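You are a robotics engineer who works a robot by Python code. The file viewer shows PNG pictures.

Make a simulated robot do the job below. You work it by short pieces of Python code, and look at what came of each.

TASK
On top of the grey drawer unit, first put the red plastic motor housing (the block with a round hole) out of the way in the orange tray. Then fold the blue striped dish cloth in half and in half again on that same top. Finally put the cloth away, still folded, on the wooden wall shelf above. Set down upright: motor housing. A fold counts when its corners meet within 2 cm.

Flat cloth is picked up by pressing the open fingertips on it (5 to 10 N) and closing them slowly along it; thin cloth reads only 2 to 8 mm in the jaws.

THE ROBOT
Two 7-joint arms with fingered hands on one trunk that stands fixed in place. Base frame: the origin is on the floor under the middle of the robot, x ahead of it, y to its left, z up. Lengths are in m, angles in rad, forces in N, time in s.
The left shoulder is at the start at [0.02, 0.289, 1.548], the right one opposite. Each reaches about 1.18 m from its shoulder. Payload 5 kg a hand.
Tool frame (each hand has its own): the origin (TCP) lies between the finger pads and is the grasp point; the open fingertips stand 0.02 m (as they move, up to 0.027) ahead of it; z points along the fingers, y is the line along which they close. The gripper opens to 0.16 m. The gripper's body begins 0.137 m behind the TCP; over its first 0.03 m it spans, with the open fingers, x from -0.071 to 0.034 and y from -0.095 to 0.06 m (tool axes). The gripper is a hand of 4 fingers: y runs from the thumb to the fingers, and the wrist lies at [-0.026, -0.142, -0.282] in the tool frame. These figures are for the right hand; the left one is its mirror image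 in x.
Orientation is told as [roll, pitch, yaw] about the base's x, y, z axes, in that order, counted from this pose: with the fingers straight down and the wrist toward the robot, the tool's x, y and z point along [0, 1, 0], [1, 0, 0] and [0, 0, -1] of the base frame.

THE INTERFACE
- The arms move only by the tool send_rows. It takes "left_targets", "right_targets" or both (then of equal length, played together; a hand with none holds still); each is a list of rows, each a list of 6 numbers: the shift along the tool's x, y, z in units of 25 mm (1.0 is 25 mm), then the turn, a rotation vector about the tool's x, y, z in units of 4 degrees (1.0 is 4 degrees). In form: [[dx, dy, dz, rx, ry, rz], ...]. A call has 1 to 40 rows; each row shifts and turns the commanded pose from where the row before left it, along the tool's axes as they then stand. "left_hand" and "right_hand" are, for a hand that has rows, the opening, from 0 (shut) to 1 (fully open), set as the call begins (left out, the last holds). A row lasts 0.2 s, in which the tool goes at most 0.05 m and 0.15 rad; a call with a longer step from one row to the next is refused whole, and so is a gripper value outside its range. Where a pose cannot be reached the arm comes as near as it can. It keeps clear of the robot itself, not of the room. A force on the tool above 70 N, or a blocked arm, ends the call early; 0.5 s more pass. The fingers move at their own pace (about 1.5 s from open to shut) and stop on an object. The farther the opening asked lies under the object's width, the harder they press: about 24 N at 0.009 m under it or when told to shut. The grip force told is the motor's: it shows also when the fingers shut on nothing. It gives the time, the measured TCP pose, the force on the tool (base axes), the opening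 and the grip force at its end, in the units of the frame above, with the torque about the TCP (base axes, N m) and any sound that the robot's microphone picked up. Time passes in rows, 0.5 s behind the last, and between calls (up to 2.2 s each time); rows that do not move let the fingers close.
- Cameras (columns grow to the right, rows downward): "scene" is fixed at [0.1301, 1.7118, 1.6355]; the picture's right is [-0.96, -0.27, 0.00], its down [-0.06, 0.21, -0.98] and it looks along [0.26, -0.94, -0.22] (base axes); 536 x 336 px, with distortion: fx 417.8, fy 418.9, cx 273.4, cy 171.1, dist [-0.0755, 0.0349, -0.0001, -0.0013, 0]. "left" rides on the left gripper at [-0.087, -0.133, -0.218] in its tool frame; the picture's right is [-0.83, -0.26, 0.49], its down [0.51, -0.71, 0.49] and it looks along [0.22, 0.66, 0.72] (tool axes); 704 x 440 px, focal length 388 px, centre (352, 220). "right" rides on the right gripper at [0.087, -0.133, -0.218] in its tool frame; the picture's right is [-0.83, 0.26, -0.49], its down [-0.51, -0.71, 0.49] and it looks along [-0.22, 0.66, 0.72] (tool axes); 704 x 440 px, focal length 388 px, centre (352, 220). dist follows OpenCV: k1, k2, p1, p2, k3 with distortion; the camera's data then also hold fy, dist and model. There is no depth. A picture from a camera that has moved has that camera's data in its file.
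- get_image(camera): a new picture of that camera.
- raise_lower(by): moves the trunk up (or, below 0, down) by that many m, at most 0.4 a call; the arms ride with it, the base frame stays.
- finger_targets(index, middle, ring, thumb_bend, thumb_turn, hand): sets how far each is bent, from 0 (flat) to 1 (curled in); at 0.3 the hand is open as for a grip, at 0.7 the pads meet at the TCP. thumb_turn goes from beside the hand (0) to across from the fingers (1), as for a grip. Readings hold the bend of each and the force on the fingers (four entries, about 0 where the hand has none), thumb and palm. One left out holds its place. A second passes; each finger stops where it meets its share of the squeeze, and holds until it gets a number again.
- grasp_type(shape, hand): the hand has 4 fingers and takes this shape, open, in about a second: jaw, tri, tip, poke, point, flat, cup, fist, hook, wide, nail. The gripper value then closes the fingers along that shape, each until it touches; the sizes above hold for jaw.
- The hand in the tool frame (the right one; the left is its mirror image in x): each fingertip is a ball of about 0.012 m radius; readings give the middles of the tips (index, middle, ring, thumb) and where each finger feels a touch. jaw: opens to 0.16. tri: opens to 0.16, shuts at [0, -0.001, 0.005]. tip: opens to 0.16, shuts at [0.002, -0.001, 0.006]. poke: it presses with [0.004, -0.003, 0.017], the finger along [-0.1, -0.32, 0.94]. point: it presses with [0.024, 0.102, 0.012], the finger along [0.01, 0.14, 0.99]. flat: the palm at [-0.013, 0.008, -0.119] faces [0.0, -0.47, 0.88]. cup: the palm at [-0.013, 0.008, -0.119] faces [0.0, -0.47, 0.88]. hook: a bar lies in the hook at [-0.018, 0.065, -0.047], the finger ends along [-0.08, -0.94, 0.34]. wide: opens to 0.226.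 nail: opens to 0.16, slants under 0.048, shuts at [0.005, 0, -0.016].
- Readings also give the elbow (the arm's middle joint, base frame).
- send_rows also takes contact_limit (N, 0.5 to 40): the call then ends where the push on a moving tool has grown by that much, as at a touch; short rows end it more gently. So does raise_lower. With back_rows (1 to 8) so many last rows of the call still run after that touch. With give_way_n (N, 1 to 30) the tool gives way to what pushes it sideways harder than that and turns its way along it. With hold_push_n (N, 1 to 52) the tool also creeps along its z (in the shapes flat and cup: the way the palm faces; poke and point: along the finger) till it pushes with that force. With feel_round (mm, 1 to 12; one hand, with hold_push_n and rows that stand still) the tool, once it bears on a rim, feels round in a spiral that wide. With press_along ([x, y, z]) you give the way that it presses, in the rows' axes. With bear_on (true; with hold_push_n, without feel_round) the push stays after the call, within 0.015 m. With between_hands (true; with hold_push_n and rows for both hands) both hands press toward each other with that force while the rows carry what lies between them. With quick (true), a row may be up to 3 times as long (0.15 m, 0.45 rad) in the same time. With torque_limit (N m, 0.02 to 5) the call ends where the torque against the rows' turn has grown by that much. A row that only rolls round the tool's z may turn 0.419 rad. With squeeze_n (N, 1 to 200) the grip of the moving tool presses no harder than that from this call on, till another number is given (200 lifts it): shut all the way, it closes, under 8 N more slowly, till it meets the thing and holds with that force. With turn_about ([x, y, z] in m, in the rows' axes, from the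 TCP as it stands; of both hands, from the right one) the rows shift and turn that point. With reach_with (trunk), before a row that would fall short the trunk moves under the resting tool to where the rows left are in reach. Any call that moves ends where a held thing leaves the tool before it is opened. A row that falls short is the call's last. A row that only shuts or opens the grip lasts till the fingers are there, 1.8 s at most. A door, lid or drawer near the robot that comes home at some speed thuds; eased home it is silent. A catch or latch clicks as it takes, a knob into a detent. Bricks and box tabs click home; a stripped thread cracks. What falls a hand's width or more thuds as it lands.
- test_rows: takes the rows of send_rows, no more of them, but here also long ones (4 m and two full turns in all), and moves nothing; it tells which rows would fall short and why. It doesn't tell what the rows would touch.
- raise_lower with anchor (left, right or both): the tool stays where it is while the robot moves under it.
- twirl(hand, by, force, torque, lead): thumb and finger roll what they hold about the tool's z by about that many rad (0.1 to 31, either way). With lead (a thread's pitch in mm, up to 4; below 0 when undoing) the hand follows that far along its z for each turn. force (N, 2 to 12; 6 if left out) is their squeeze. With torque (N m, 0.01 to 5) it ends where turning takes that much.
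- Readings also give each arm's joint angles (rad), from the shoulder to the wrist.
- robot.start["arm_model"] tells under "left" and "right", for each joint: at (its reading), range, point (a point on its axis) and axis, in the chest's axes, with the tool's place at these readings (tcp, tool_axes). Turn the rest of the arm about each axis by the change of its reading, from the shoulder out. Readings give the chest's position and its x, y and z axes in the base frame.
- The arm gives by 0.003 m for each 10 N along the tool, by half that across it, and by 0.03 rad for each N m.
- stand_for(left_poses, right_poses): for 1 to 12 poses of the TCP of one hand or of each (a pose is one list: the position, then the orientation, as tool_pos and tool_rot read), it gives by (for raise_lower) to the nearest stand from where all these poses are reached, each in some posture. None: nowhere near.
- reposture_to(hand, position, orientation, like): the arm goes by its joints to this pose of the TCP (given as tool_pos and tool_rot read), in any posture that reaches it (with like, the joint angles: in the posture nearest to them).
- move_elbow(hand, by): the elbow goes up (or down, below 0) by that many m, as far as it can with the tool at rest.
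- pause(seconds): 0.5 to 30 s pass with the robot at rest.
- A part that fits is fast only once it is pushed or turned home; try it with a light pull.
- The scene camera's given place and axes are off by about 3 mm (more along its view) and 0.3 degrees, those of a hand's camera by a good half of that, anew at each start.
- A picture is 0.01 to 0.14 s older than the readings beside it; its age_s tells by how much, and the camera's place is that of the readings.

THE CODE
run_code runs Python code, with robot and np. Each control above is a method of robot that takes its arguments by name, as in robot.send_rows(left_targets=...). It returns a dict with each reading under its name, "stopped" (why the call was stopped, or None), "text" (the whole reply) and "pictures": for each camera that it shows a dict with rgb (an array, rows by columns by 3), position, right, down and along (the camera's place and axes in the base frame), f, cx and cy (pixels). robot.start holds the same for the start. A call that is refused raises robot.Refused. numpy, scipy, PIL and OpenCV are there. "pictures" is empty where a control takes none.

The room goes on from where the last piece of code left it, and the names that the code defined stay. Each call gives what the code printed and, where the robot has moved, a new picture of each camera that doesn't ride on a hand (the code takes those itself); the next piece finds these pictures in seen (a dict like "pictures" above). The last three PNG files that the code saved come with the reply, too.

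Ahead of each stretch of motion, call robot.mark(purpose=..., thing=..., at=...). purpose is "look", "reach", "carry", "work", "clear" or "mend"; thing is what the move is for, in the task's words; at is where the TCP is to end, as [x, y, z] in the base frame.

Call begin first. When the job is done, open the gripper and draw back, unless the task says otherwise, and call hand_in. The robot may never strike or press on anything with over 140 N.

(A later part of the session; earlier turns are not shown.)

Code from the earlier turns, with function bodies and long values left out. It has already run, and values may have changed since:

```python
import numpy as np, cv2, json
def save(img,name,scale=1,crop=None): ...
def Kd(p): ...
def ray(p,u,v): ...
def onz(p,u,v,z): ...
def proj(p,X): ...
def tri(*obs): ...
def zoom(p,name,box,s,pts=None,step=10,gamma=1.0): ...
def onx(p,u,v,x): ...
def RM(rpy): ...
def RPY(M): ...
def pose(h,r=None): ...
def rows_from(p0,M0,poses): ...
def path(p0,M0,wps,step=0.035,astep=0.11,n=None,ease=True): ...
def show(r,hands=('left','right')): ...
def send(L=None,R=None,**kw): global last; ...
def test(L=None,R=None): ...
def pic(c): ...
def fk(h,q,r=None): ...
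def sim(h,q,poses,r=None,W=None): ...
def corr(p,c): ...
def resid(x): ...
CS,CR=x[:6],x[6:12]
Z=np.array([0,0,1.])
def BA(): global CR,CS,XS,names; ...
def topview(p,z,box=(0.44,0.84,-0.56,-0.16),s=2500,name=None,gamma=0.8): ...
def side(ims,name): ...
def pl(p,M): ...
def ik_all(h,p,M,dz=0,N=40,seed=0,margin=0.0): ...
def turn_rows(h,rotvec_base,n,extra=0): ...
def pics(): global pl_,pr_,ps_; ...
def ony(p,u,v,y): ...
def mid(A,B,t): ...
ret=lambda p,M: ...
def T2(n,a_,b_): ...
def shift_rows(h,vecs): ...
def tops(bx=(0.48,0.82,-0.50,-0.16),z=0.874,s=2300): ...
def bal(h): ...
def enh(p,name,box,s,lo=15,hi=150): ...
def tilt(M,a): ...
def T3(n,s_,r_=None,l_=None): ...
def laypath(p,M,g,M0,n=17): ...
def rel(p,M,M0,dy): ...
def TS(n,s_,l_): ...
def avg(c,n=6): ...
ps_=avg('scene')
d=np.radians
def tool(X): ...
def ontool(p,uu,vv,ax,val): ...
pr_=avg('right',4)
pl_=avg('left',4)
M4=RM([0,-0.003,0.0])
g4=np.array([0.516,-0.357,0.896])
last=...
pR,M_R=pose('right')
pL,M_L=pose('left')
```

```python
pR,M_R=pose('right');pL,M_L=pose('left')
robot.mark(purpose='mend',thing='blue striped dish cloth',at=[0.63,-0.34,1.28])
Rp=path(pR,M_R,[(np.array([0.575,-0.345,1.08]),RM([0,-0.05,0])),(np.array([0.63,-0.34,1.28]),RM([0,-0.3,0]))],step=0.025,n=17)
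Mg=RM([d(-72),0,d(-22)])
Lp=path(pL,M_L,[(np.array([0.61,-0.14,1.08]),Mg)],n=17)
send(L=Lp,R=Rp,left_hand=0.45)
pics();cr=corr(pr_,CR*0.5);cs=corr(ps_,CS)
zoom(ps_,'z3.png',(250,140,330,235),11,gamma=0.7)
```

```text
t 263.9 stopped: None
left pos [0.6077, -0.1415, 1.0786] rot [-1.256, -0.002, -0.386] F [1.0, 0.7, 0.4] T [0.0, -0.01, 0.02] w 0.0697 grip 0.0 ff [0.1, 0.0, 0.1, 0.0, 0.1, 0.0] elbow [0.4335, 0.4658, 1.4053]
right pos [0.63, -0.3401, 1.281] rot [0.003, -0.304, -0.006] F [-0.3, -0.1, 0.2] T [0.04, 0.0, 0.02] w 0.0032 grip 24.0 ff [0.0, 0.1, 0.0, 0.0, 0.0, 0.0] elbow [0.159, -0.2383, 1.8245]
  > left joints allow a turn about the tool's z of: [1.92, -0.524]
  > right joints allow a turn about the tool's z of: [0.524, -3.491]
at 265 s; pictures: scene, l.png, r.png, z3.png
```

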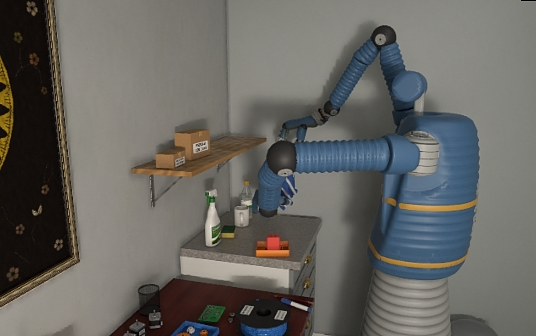

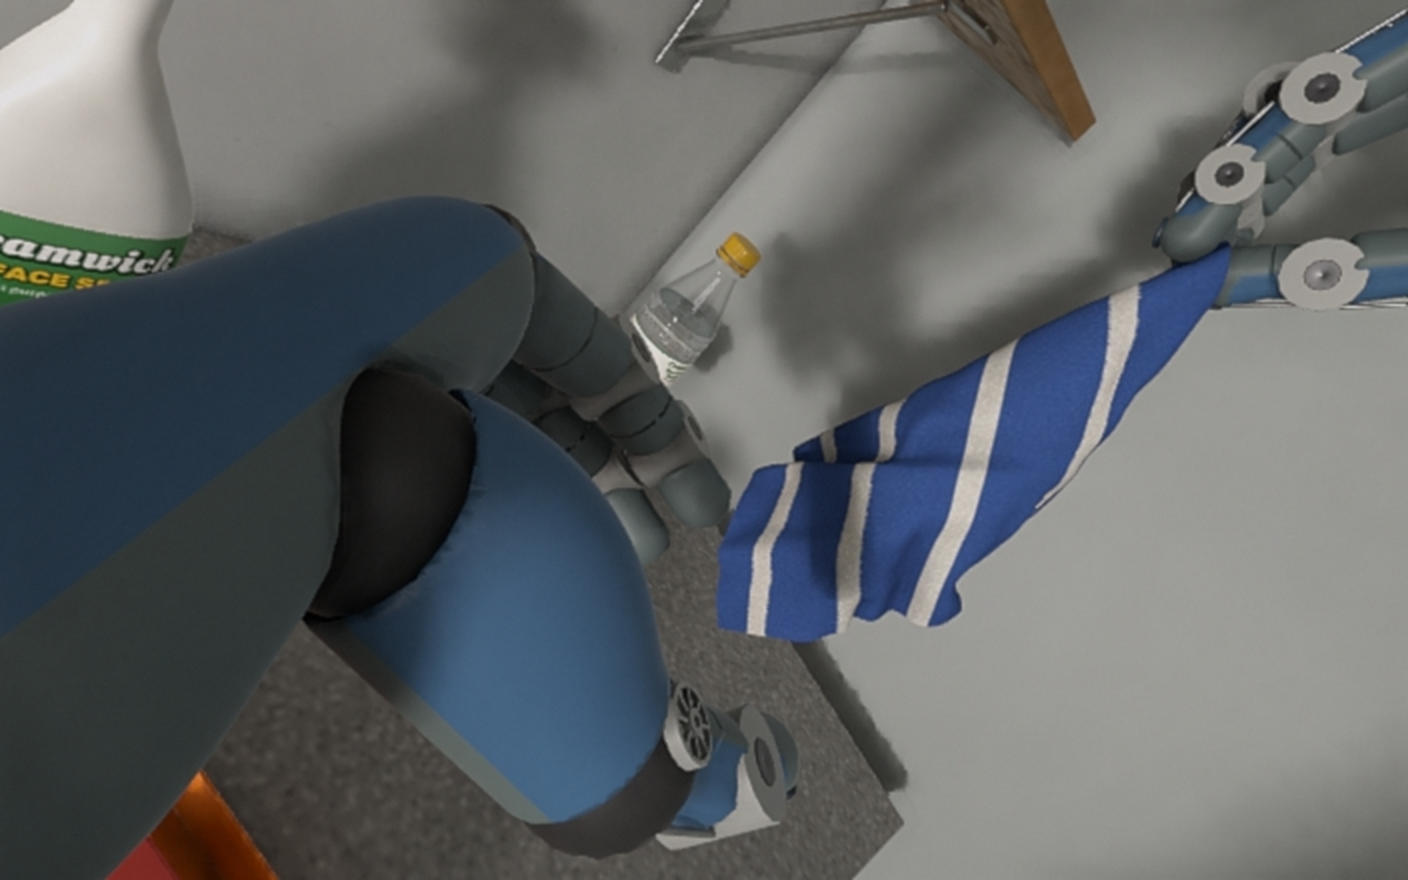

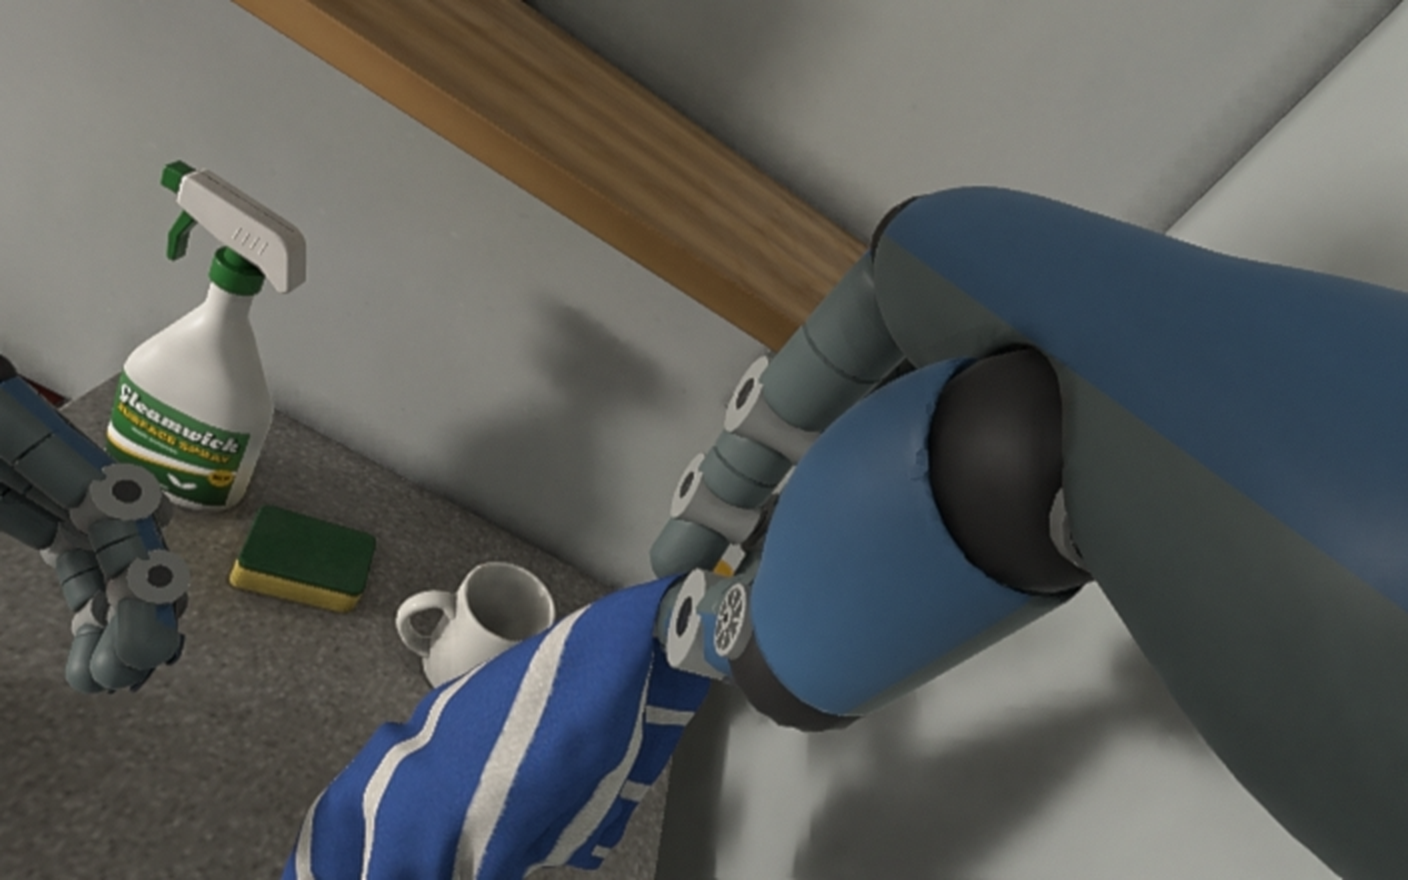

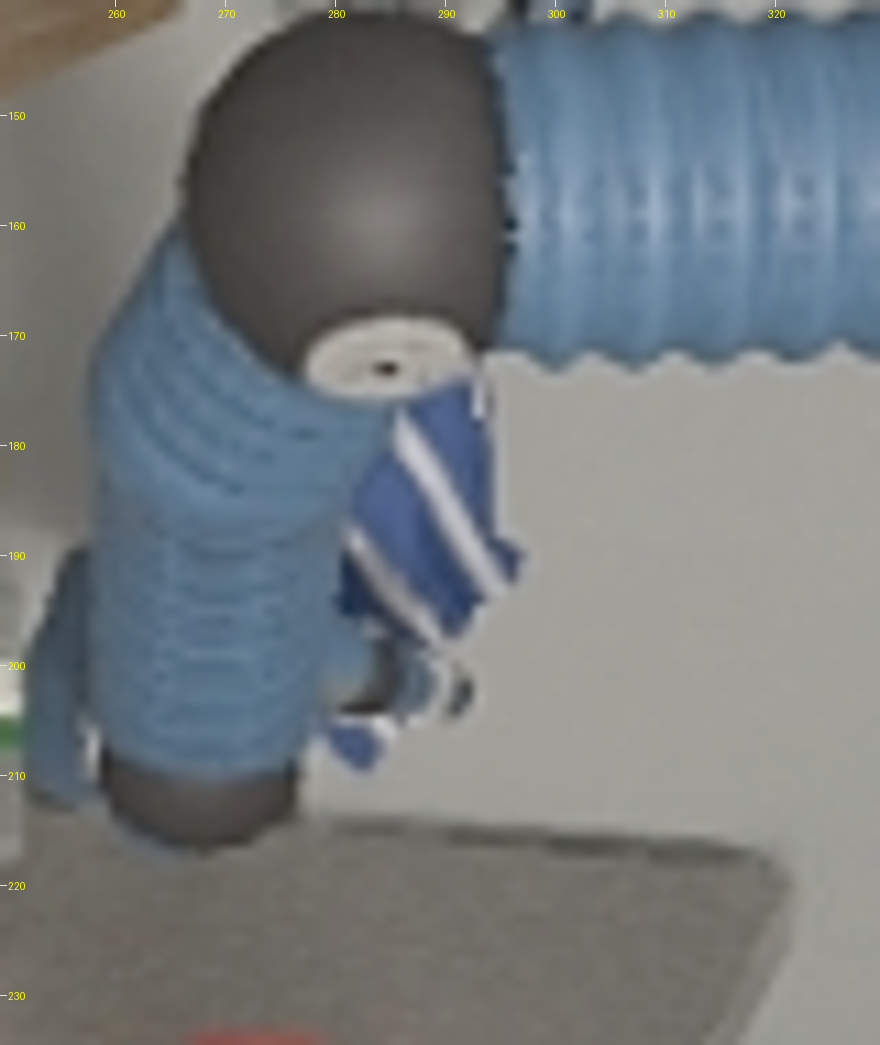

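```python
for y in (-0.30,-0.32,-0.34): print(ony(pl_,360,313,y),ony(cs,282.3,209.5,y))
print(tri((pl_,360,313),(cs,282.3,209.5)))
pR,M_R=pose('right')
for z,tl in ((1.33,-0.3),(1.33,-0.15),(1.30,-0.2)):
    Rp=path(pR,M_R,[(np.array([0.63,-0.32,z]),RM([0,tl,d(55)]))],n=10)
    test(R=Rp);s=sim('right',last['right_joint angles'],Rp);print(min(e[1] for q,e in s),s[-1])
```

```text
[ 0.6355 -0.3     0.9733] [ 0.6375 -0.3     0.9832]
[ 0.6398 -0.32    0.9597] [ 0.6425 -0.32    0.9767]
[ 0.6442 -0.34    0.9461] [ 0.6475 -0.34    0.9702]
(array([ 0.6298, -0.2715,  0.9925]), [0.0004, 0.0004])
every row is in reach
right fingertips at the last pose, as now bent (base frame): [[0.629, -0.3, 1.327], [0.651, -0.321, 1.328], [0.673, -0.341, 1.332], [0.624, -0.325, 1.325]]
-0.47034101102137205 (array([ 2.811 ,  0.3604, -0.2361,  1.8394, -2.2092,  0.8717,  1.1785]), array([ 0.1852, -0.4522,  1.7847]))
every row is in reach
right fingertips at the last pose, as now bent (base frame): [[0.628, -0.301, 1.324], [0.651, -0.322, 1.327], [0.673, -0.34, 1.331], [0.624, -0.325, 1.326]]
-0.47524391040606395 (array([ 2.806 ,  0.3124, -0.1833,  1.7874, -2.4008,  0.8395,  1.3946]), array([ 0.1901, -0.4304,  1.7913]))
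every row is in reach
right fingertips at the last pose, as now bent (base frame): [[0.629, -0.301, 1.295], [0.651, -0.322, 1.297], [0.673, -0.341, 1.301], [0.624, -0.325, 1.296]]
-0.46821453646118777 (array([ 2.7649,  0.3052, -0.2288,  1.8319, -2.2449,  0.8408,  1.2165]), array([ 0.2058, -0.4288,  1.7846]))
at 269 s; pictures: scene
```

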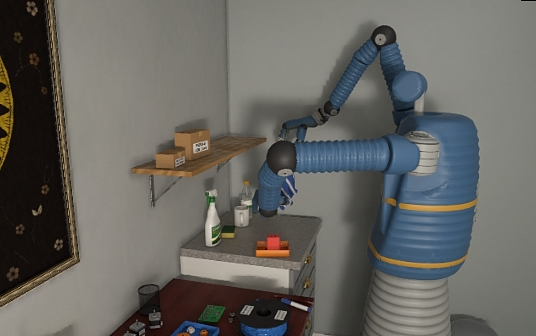

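```python
pR,M_R=pose('right')
Rp=path(pR,M_R,[(np.array([0.645,-0.33,1.33]),RM([0,-0.2,d(55)]))],n=11)
send(R=Rp)
pics();cr=corr(pr_,CR*0.5);cs=corr(ps_,CS)
zoom(ps_,'z3.png',(250,140,330,235),11,gamma=0.7)
```

```text
t 275.3 stopped: None
right pos [0.643, -0.3296, 1.3298] rot [-0.005, -0.193, 0.958] F [-0.6, -0.9, 0.0] T [0.0, 0.0, -0.01] w 0.0032 grip 24.0 ff [0.0, 0.0, 0.0, 0.0, 0.0, 0.0] elbow [0.1997, -0.4024, 1.7975]
  > right joints allow a turn about the tool's z of: [1.396, -2.793]
at 277 s; pictures: scene, l.png, r.png, z3.png
```

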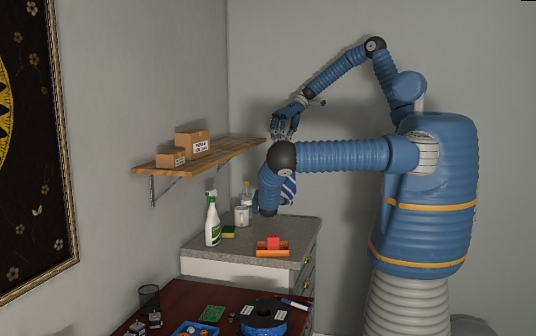

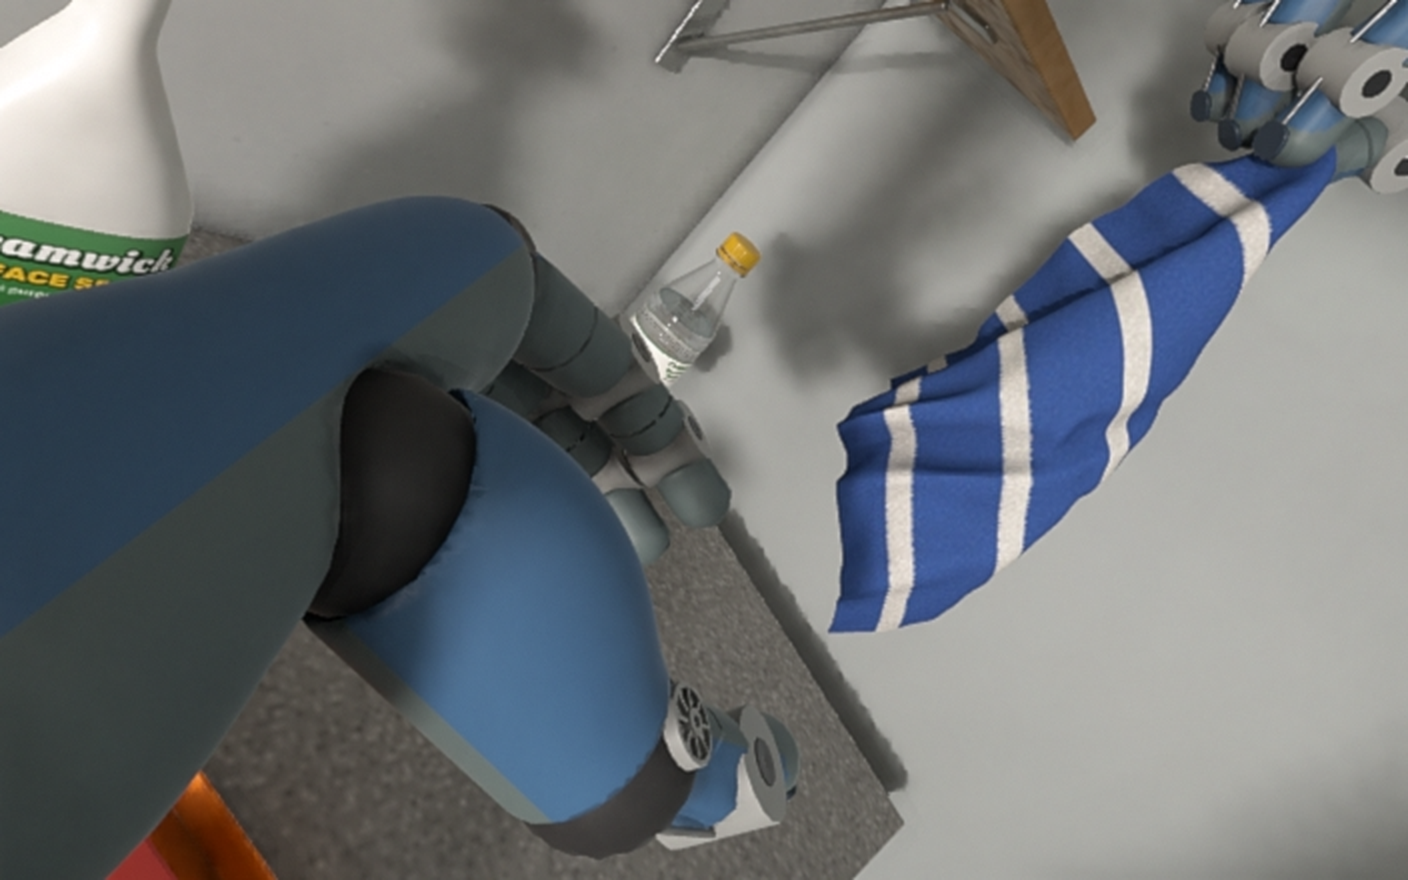

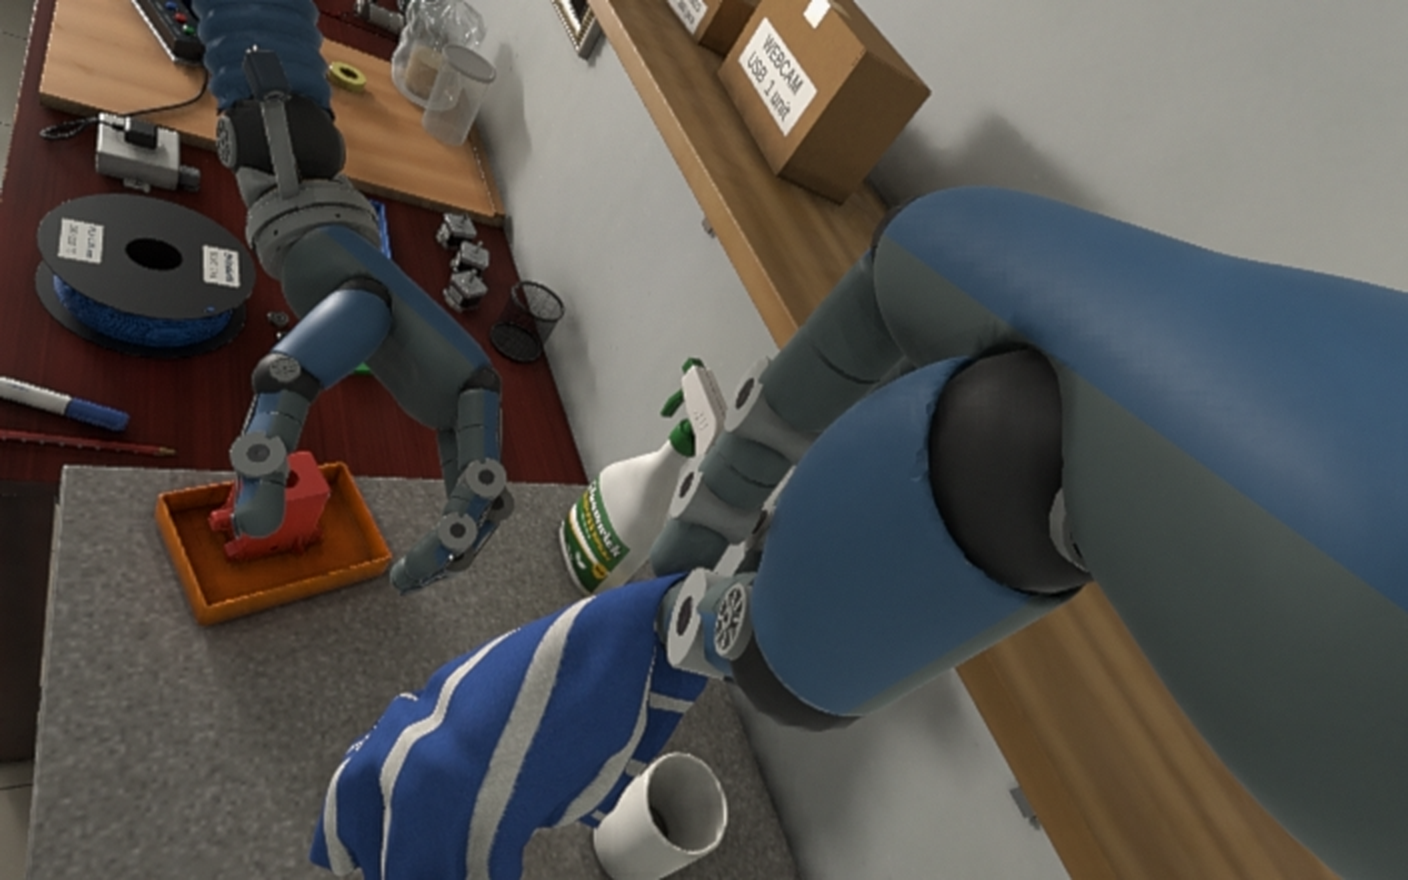

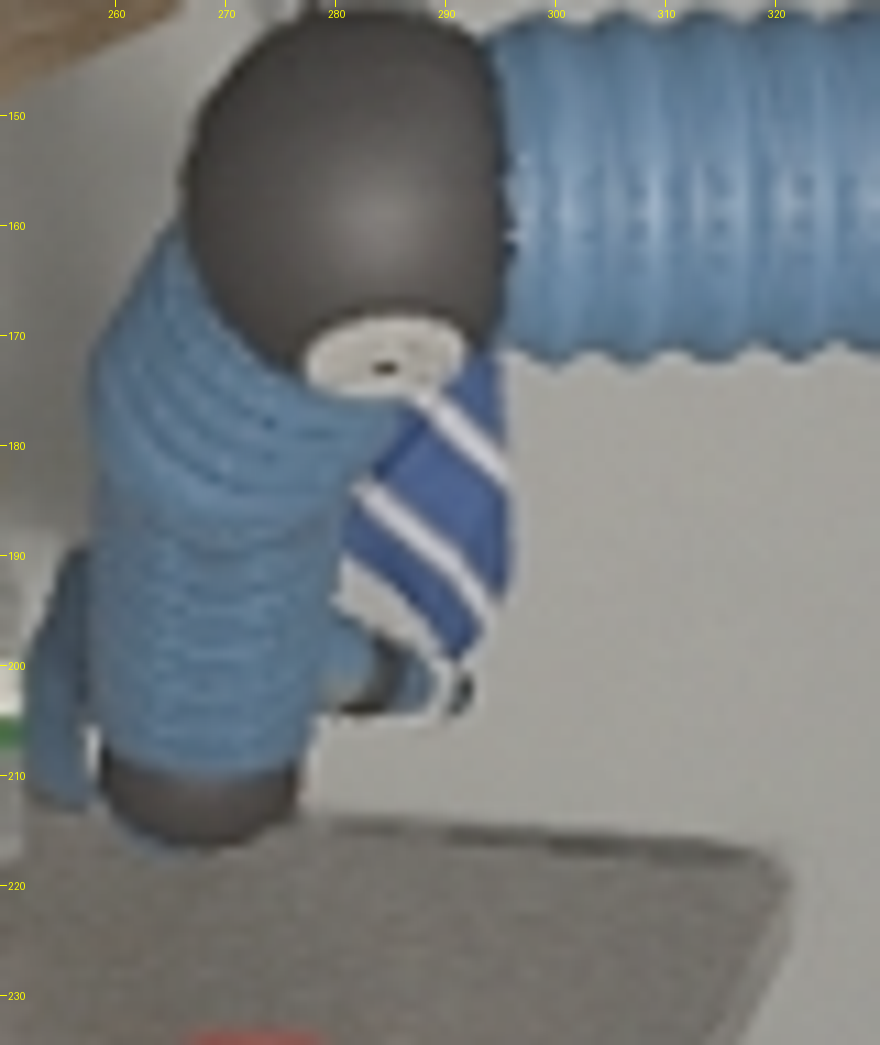

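```python
C4=T2('C4',(155.5,430),(415,315.5));S1=T2('s1 end',(173,437),(443,315));S1m=T2('s1 up',(166,395),(450,235))
zoom(pr_,'z2.png',(140,320,260,440),8,gamma=0.6)
zoom(pl_,'z1.png',(400,160,560,330),6,gamma=0.6)
n_=np.cross(S1-C4,S1m-C4);print(n_/np.linalg.norm(n_),np.linalg.norm(S1-C4))
```

```text
C4 [ 0.592  -0.3112  1.0261] [0.0046, 0.0046]
s1 end [ 0.589  -0.3275  1.0496] [0.008, 0.008]
s1 up [ 0.6084 -0.2962  1.1102] [0.0289, 0.0289]
[-0.9313  0.3441  0.1199] 0.028770232014878414
at 277 s; pictures: z2.png, z1.png
```

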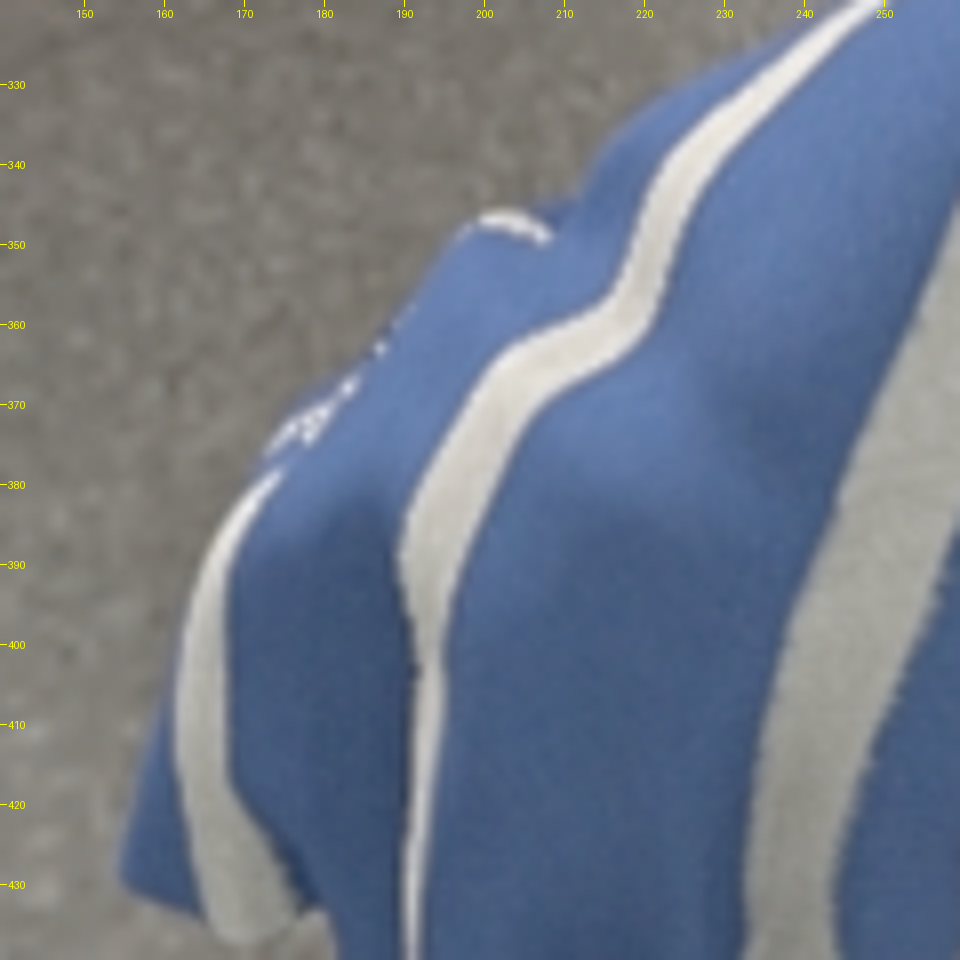

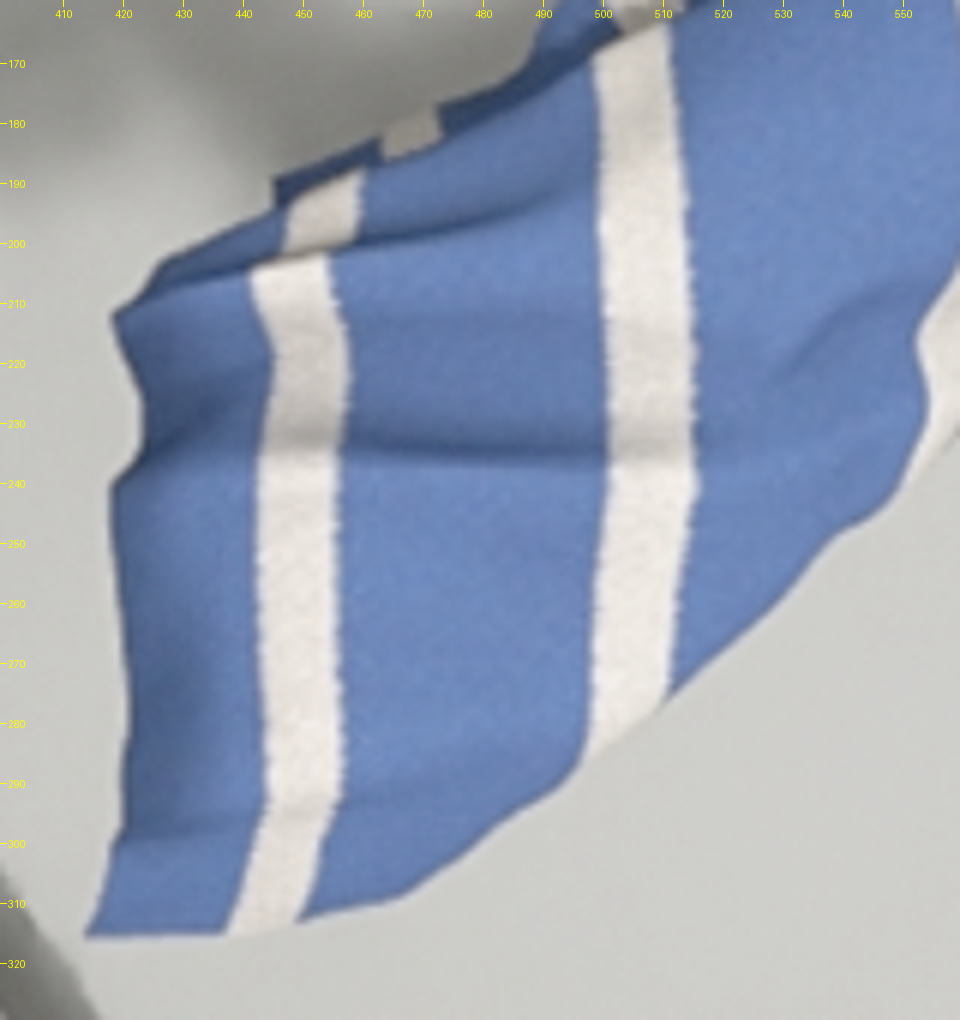

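```python
pics();cr=corr(pr_,CR*0.5)
zoom(pr_,'z2.png',(140,340,240,440),9,gamma=0.6)
zoom(pl_,'z1.png',(400,200,530,330),7,gamma=0.6)
print(pl_['position'],cr['position'])
```

```text
[0.5534 0.0752 1.2296] [ 0.4718 -0.422   1.5162]
at 280 s; pictures: r.png, z2.png, z1.png
```

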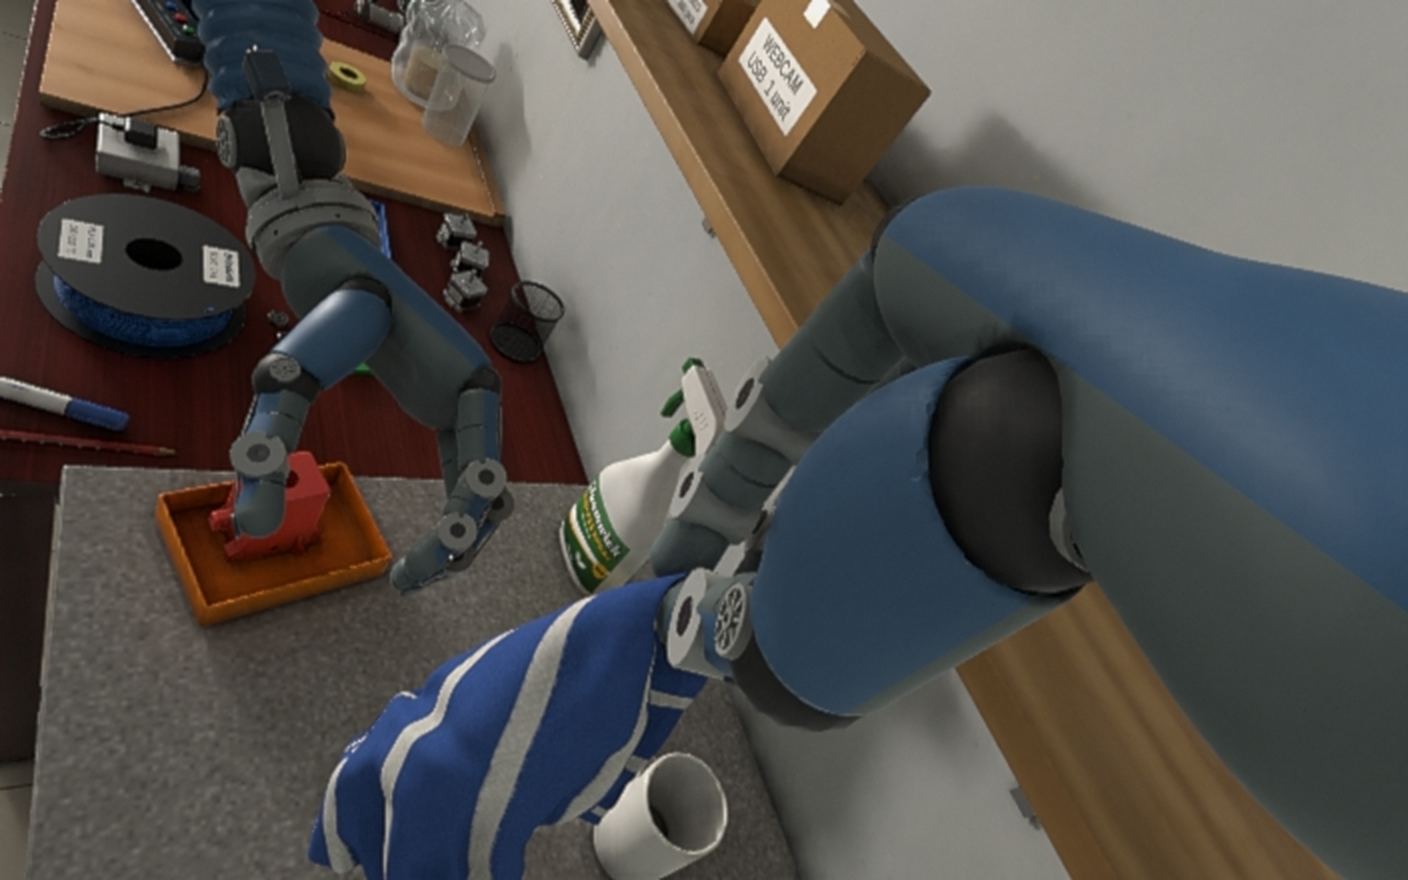

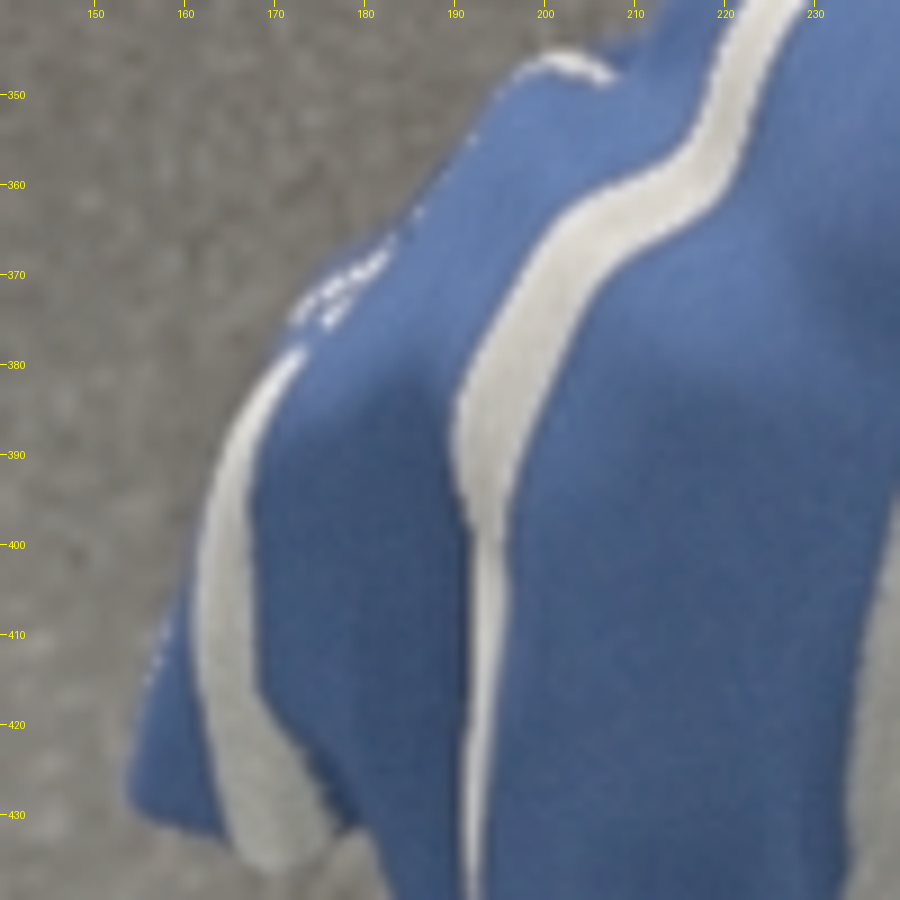

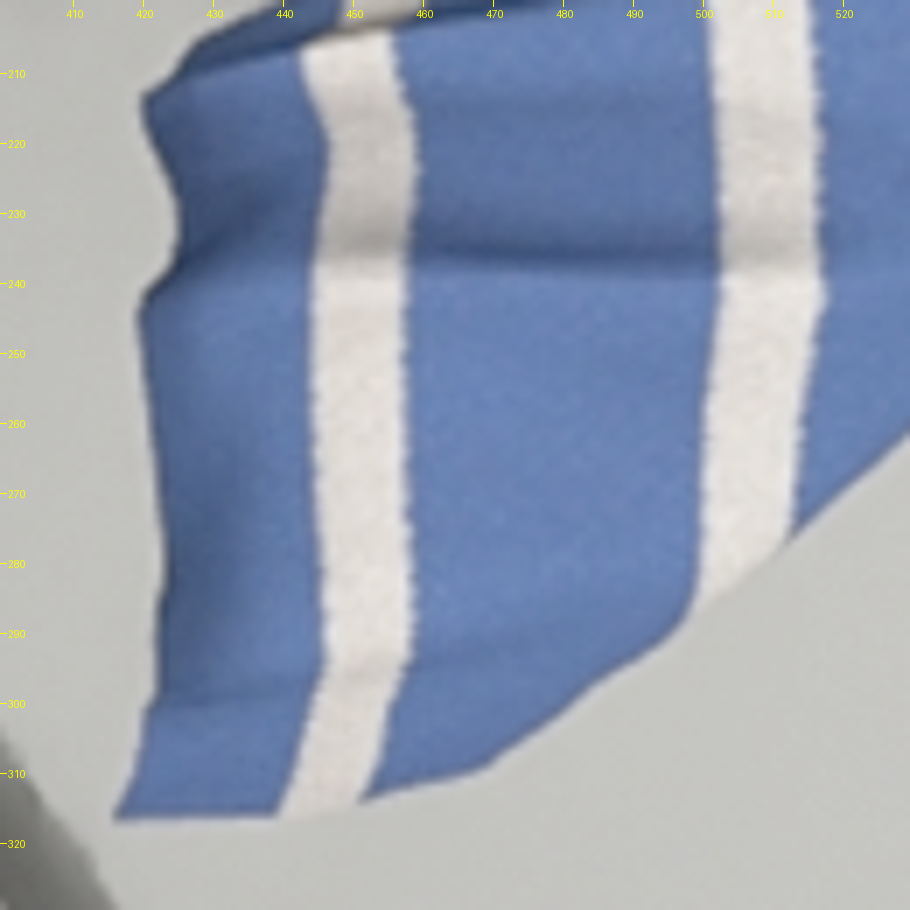

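```python
pL,M_L=pose('left')
for t in last['left_fingertips']:
    X=pL+M_L@np.array(t);print(X.round(4),proj(cr,X),proj(pr_,X),proj(pl_,X))
zoom(pr_,'z2.png',(100,200,260,310),8,gamma=0.7)
for cam in (cr,pr_):
    for n,a,b in (('C4',(154,429),(416,316.5)),('s1 end',(170,436),(445.5,315.5))):
        X,e=tri((cam,*a),(pl_,*b));print(n,X,e,proj(cam,X),proj(pl_,X))
# epipolar lines of left features in the right picture
for b in ((416,316.5),(445.5,315.5),(420,243),(420,213),(451,236),(505,283),(509,237)):
    print(b,[(y,proj(cr,ony(pl_,*b,y))[0].round(0).tolist()) for y in (-0.26,-0.28,-0.30,-0.32,-0.34)])
```

```text
[ 0.6497 -0.1679  1.0872] [[210.635  281.7612]] [[210.731  283.9942]] [[349.0859 247.6877]]
[ 0.654  -0.1603  1.0602] [[206.4834 287.3742]] [[206.5739 289.4958]] [[318.7027 264.4182]]
[ 0.6599 -0.1481  1.0336] [[203.3724 289.4452]] [[203.4678 291.4515]] [[284.953  279.1768]]
[ 0.5609 -0.1276  1.0782] [[128.0083 258.6584]] [[128.1716 260.8186]] [[376.1187 376.5112]]
C4 [ 0.5904 -0.3102  1.027 ] [0.0045, 0.0045] [[158.7439 427.6536]] [[417.6867 320.5938]]
s1 end [ 0.5863 -0.3264  1.052 ] [0.0074, 0.0074] [[161.8982 438.1572]] [[442.889  308.8273]]
C4 [ 0.5904 -0.308   1.0282] [0.0043, 0.0043] [[158.4712 427.7995]] [[417.6094 320.4045]]
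s1 end [ 0.5864 -0.3241  1.0531] [0.0076, 0.0076] [[161.6274 438.2651]] [[442.7931 308.5821]]
(416, 316.5) [(-0.26, [160.0, 372.0]), (-0.28, [161.0, 393.0]), (-0.3, [163.0, 415.0]), (-0.32, [164.0, 437.0]), (-0.34, [166.0, 459.0])]
(445.5, 315.5) [(-0.26, [150.0, 365.0]), (-0.28, [151.0, 387.0]), (-0.3, [152.0, 410.0]), (-0.32, [153.0, 433.0]), (-0.34, [154.0, 457.0])]
(420, 243) [(-0.26, [220.0, 347.0]), (-0.28, [225.0, 367.0]), (-0.3, [231.0, 387.0]), (-0.32, [236.0, 407.0]), (-0.34, [242.0, 427.0])]
(420, 213) [(-0.26, [244.0, 338.0]), (-0.28, [251.0, 357.0]), (-0.3, [258.0, 376.0]), (-0.32, [266.0, 395.0]), (-0.34, [273.0, 414.0])]
(451, 236) [(-0.26, [216.0, 338.0]), (-0.28, [221.0, 358.0]), (-0.3, [227.0, 379.0]), (-0.32, [233.0, 400.0]), (-0.34, [239.0, 421.0])]
(505, 283) [(-0.26, [158.0, 340.0]), (-0.28, [160.0, 363.0]), (-0.3, [161.0, 387.0]), (-0.32, [163.0, 411.0]), (-0.34, [165.0, 437.0])]
(509, 237) [(-0.26, [196.0, 324.0]), (-0.28, [201.0, 345.0]), (-0.3, [206.0, 368.0]), (-0.32, [211.0, 391.0]), (-0.34, [216.0, 415.0])]
at 280 s; pictures: z2.png
```

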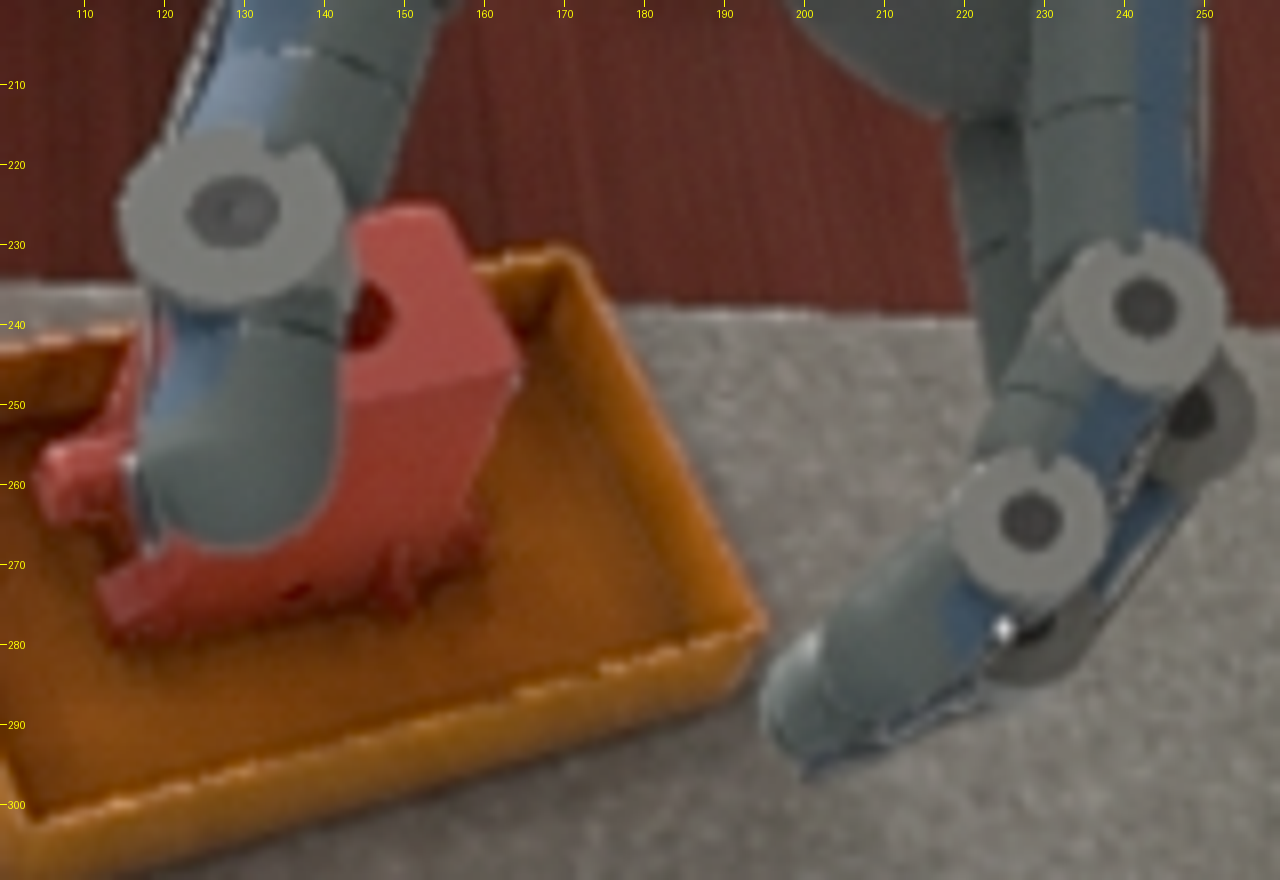

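```python
print(tri((cr,154,428),(pl_,468,310)),tri((cr,170,436),(pl_,505,284)))
pR,M_R=pose('right');pL,M_L=pose('left')
Mg=RM([d(-78),0,d(-35)])
Rp=path(pR,M_R,[(np.array([0.655,-0.31,1.33]),RM([0,-0.2,d(90)]))],n=8)
cpred=np.array([0.600,-0.315,1.05])
Lp=path(pL,M_L,[(cpred-Mg[:,2]*0.115+Z*-0.02,Mg)],n=8)
test(L=Lp,R=Rp);s=sim('right',last['right_joint angles'],Rp);print(min(e[1] for q,e in s),s[-1])
p,M=Rp[-1];print('cam',p+M@np.array([0.087,-0.133,-0.218]),'wrist',p+M@np.array([-0.026,-0.142,-0.282]))
p,M=Lp[-1];print(p,'wrist',p+M@np.array([0.026,-0.142,-0.282]))
```

```text
(array([ 0.5723, -0.3209,  1.0771]), [0.0018, 0.0018]) (array([ 0.5739, -0.3402,  1.119 ]), [0.0024, 0.0024])
every row is in reach
left fingertips at the last pose, as now bent (base frame): [[0.699, -0.256, 1.062], [0.702, -0.251, 1.034], [0.709, -0.243, 1.006], [0.62, -0.198, 1.052]]
right fingertips at the last pose, as now bent (base frame): [[0.644, -0.295, 1.325], [0.674, -0.299, 1.328], [0.703, -0.302, 1.331], [0.655, -0.317, 1.326]]
-0.4199431633141597 (array([ 2.5006,  0.2898, -0.1305,  1.335 , -2.4741,  1.4288,  1.106 ]), array([ 0.303 , -0.4193,  1.723 ]))
cam [ 0.568  -0.4837  1.5172] wrist [ 0.681  -0.5052  1.5782]
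[ 0.6645 -0.2229  1.0539] wrist [0.7095 0.089  1.0871]
at 283 s; pictures: scene
```

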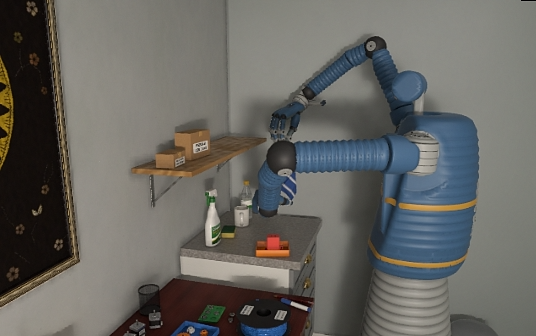

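```python
pR,M_R=pose('right');pL,M_L=pose('left')
Rp=path(pR,M_R,[(np.array([0.650,-0.315,1.33]),RM([0,-0.12,d(90)]))],n=8)
Lp=path(pL,M_L,[(np.array([0.660,-0.215,1.055]),Mg)],n=8)
send(L=Lp,R=Rp)
pics();cr=corr(pr_,CR*0.5);cs=corr(ps_,CS)
zoom(ps_,'z3.png',(260,150,320,220),14,gamma=0.7)
```

```text
t 289.0 stopped: None
left pos [0.6592, -0.2152, 1.0542] rot [-1.358, 0.003, -0.609] F [0.0, -0.2, 0.8] T [-0.01, -0.01, -0.02] w 0.0697 grip 0.1 ff [0.1, 0.0, 0.0, 0.0, 0.0, 0.1] elbow [0.4684, 0.3065, 1.3736]
right pos [0.6512, -0.3137, 1.33] rot [0.003, -0.126, 1.575] F [-0.7, -0.8, 0.1] T [0.03, -0.01, -0.03] w 0.0032 grip 24.0 ff [0.0, 0.1, 0.0, 0.0, 0.1, 0.0] elbow [0.2895, -0.3991, 1.7451]
  > left joints allow a turn about the tool's z of: [0.698, -0.698]
  > right joints allow a turn about the tool's z of: [1.92, -1.222]
at 291 s; pictures: scene, l.png, r.png, z3.png
```

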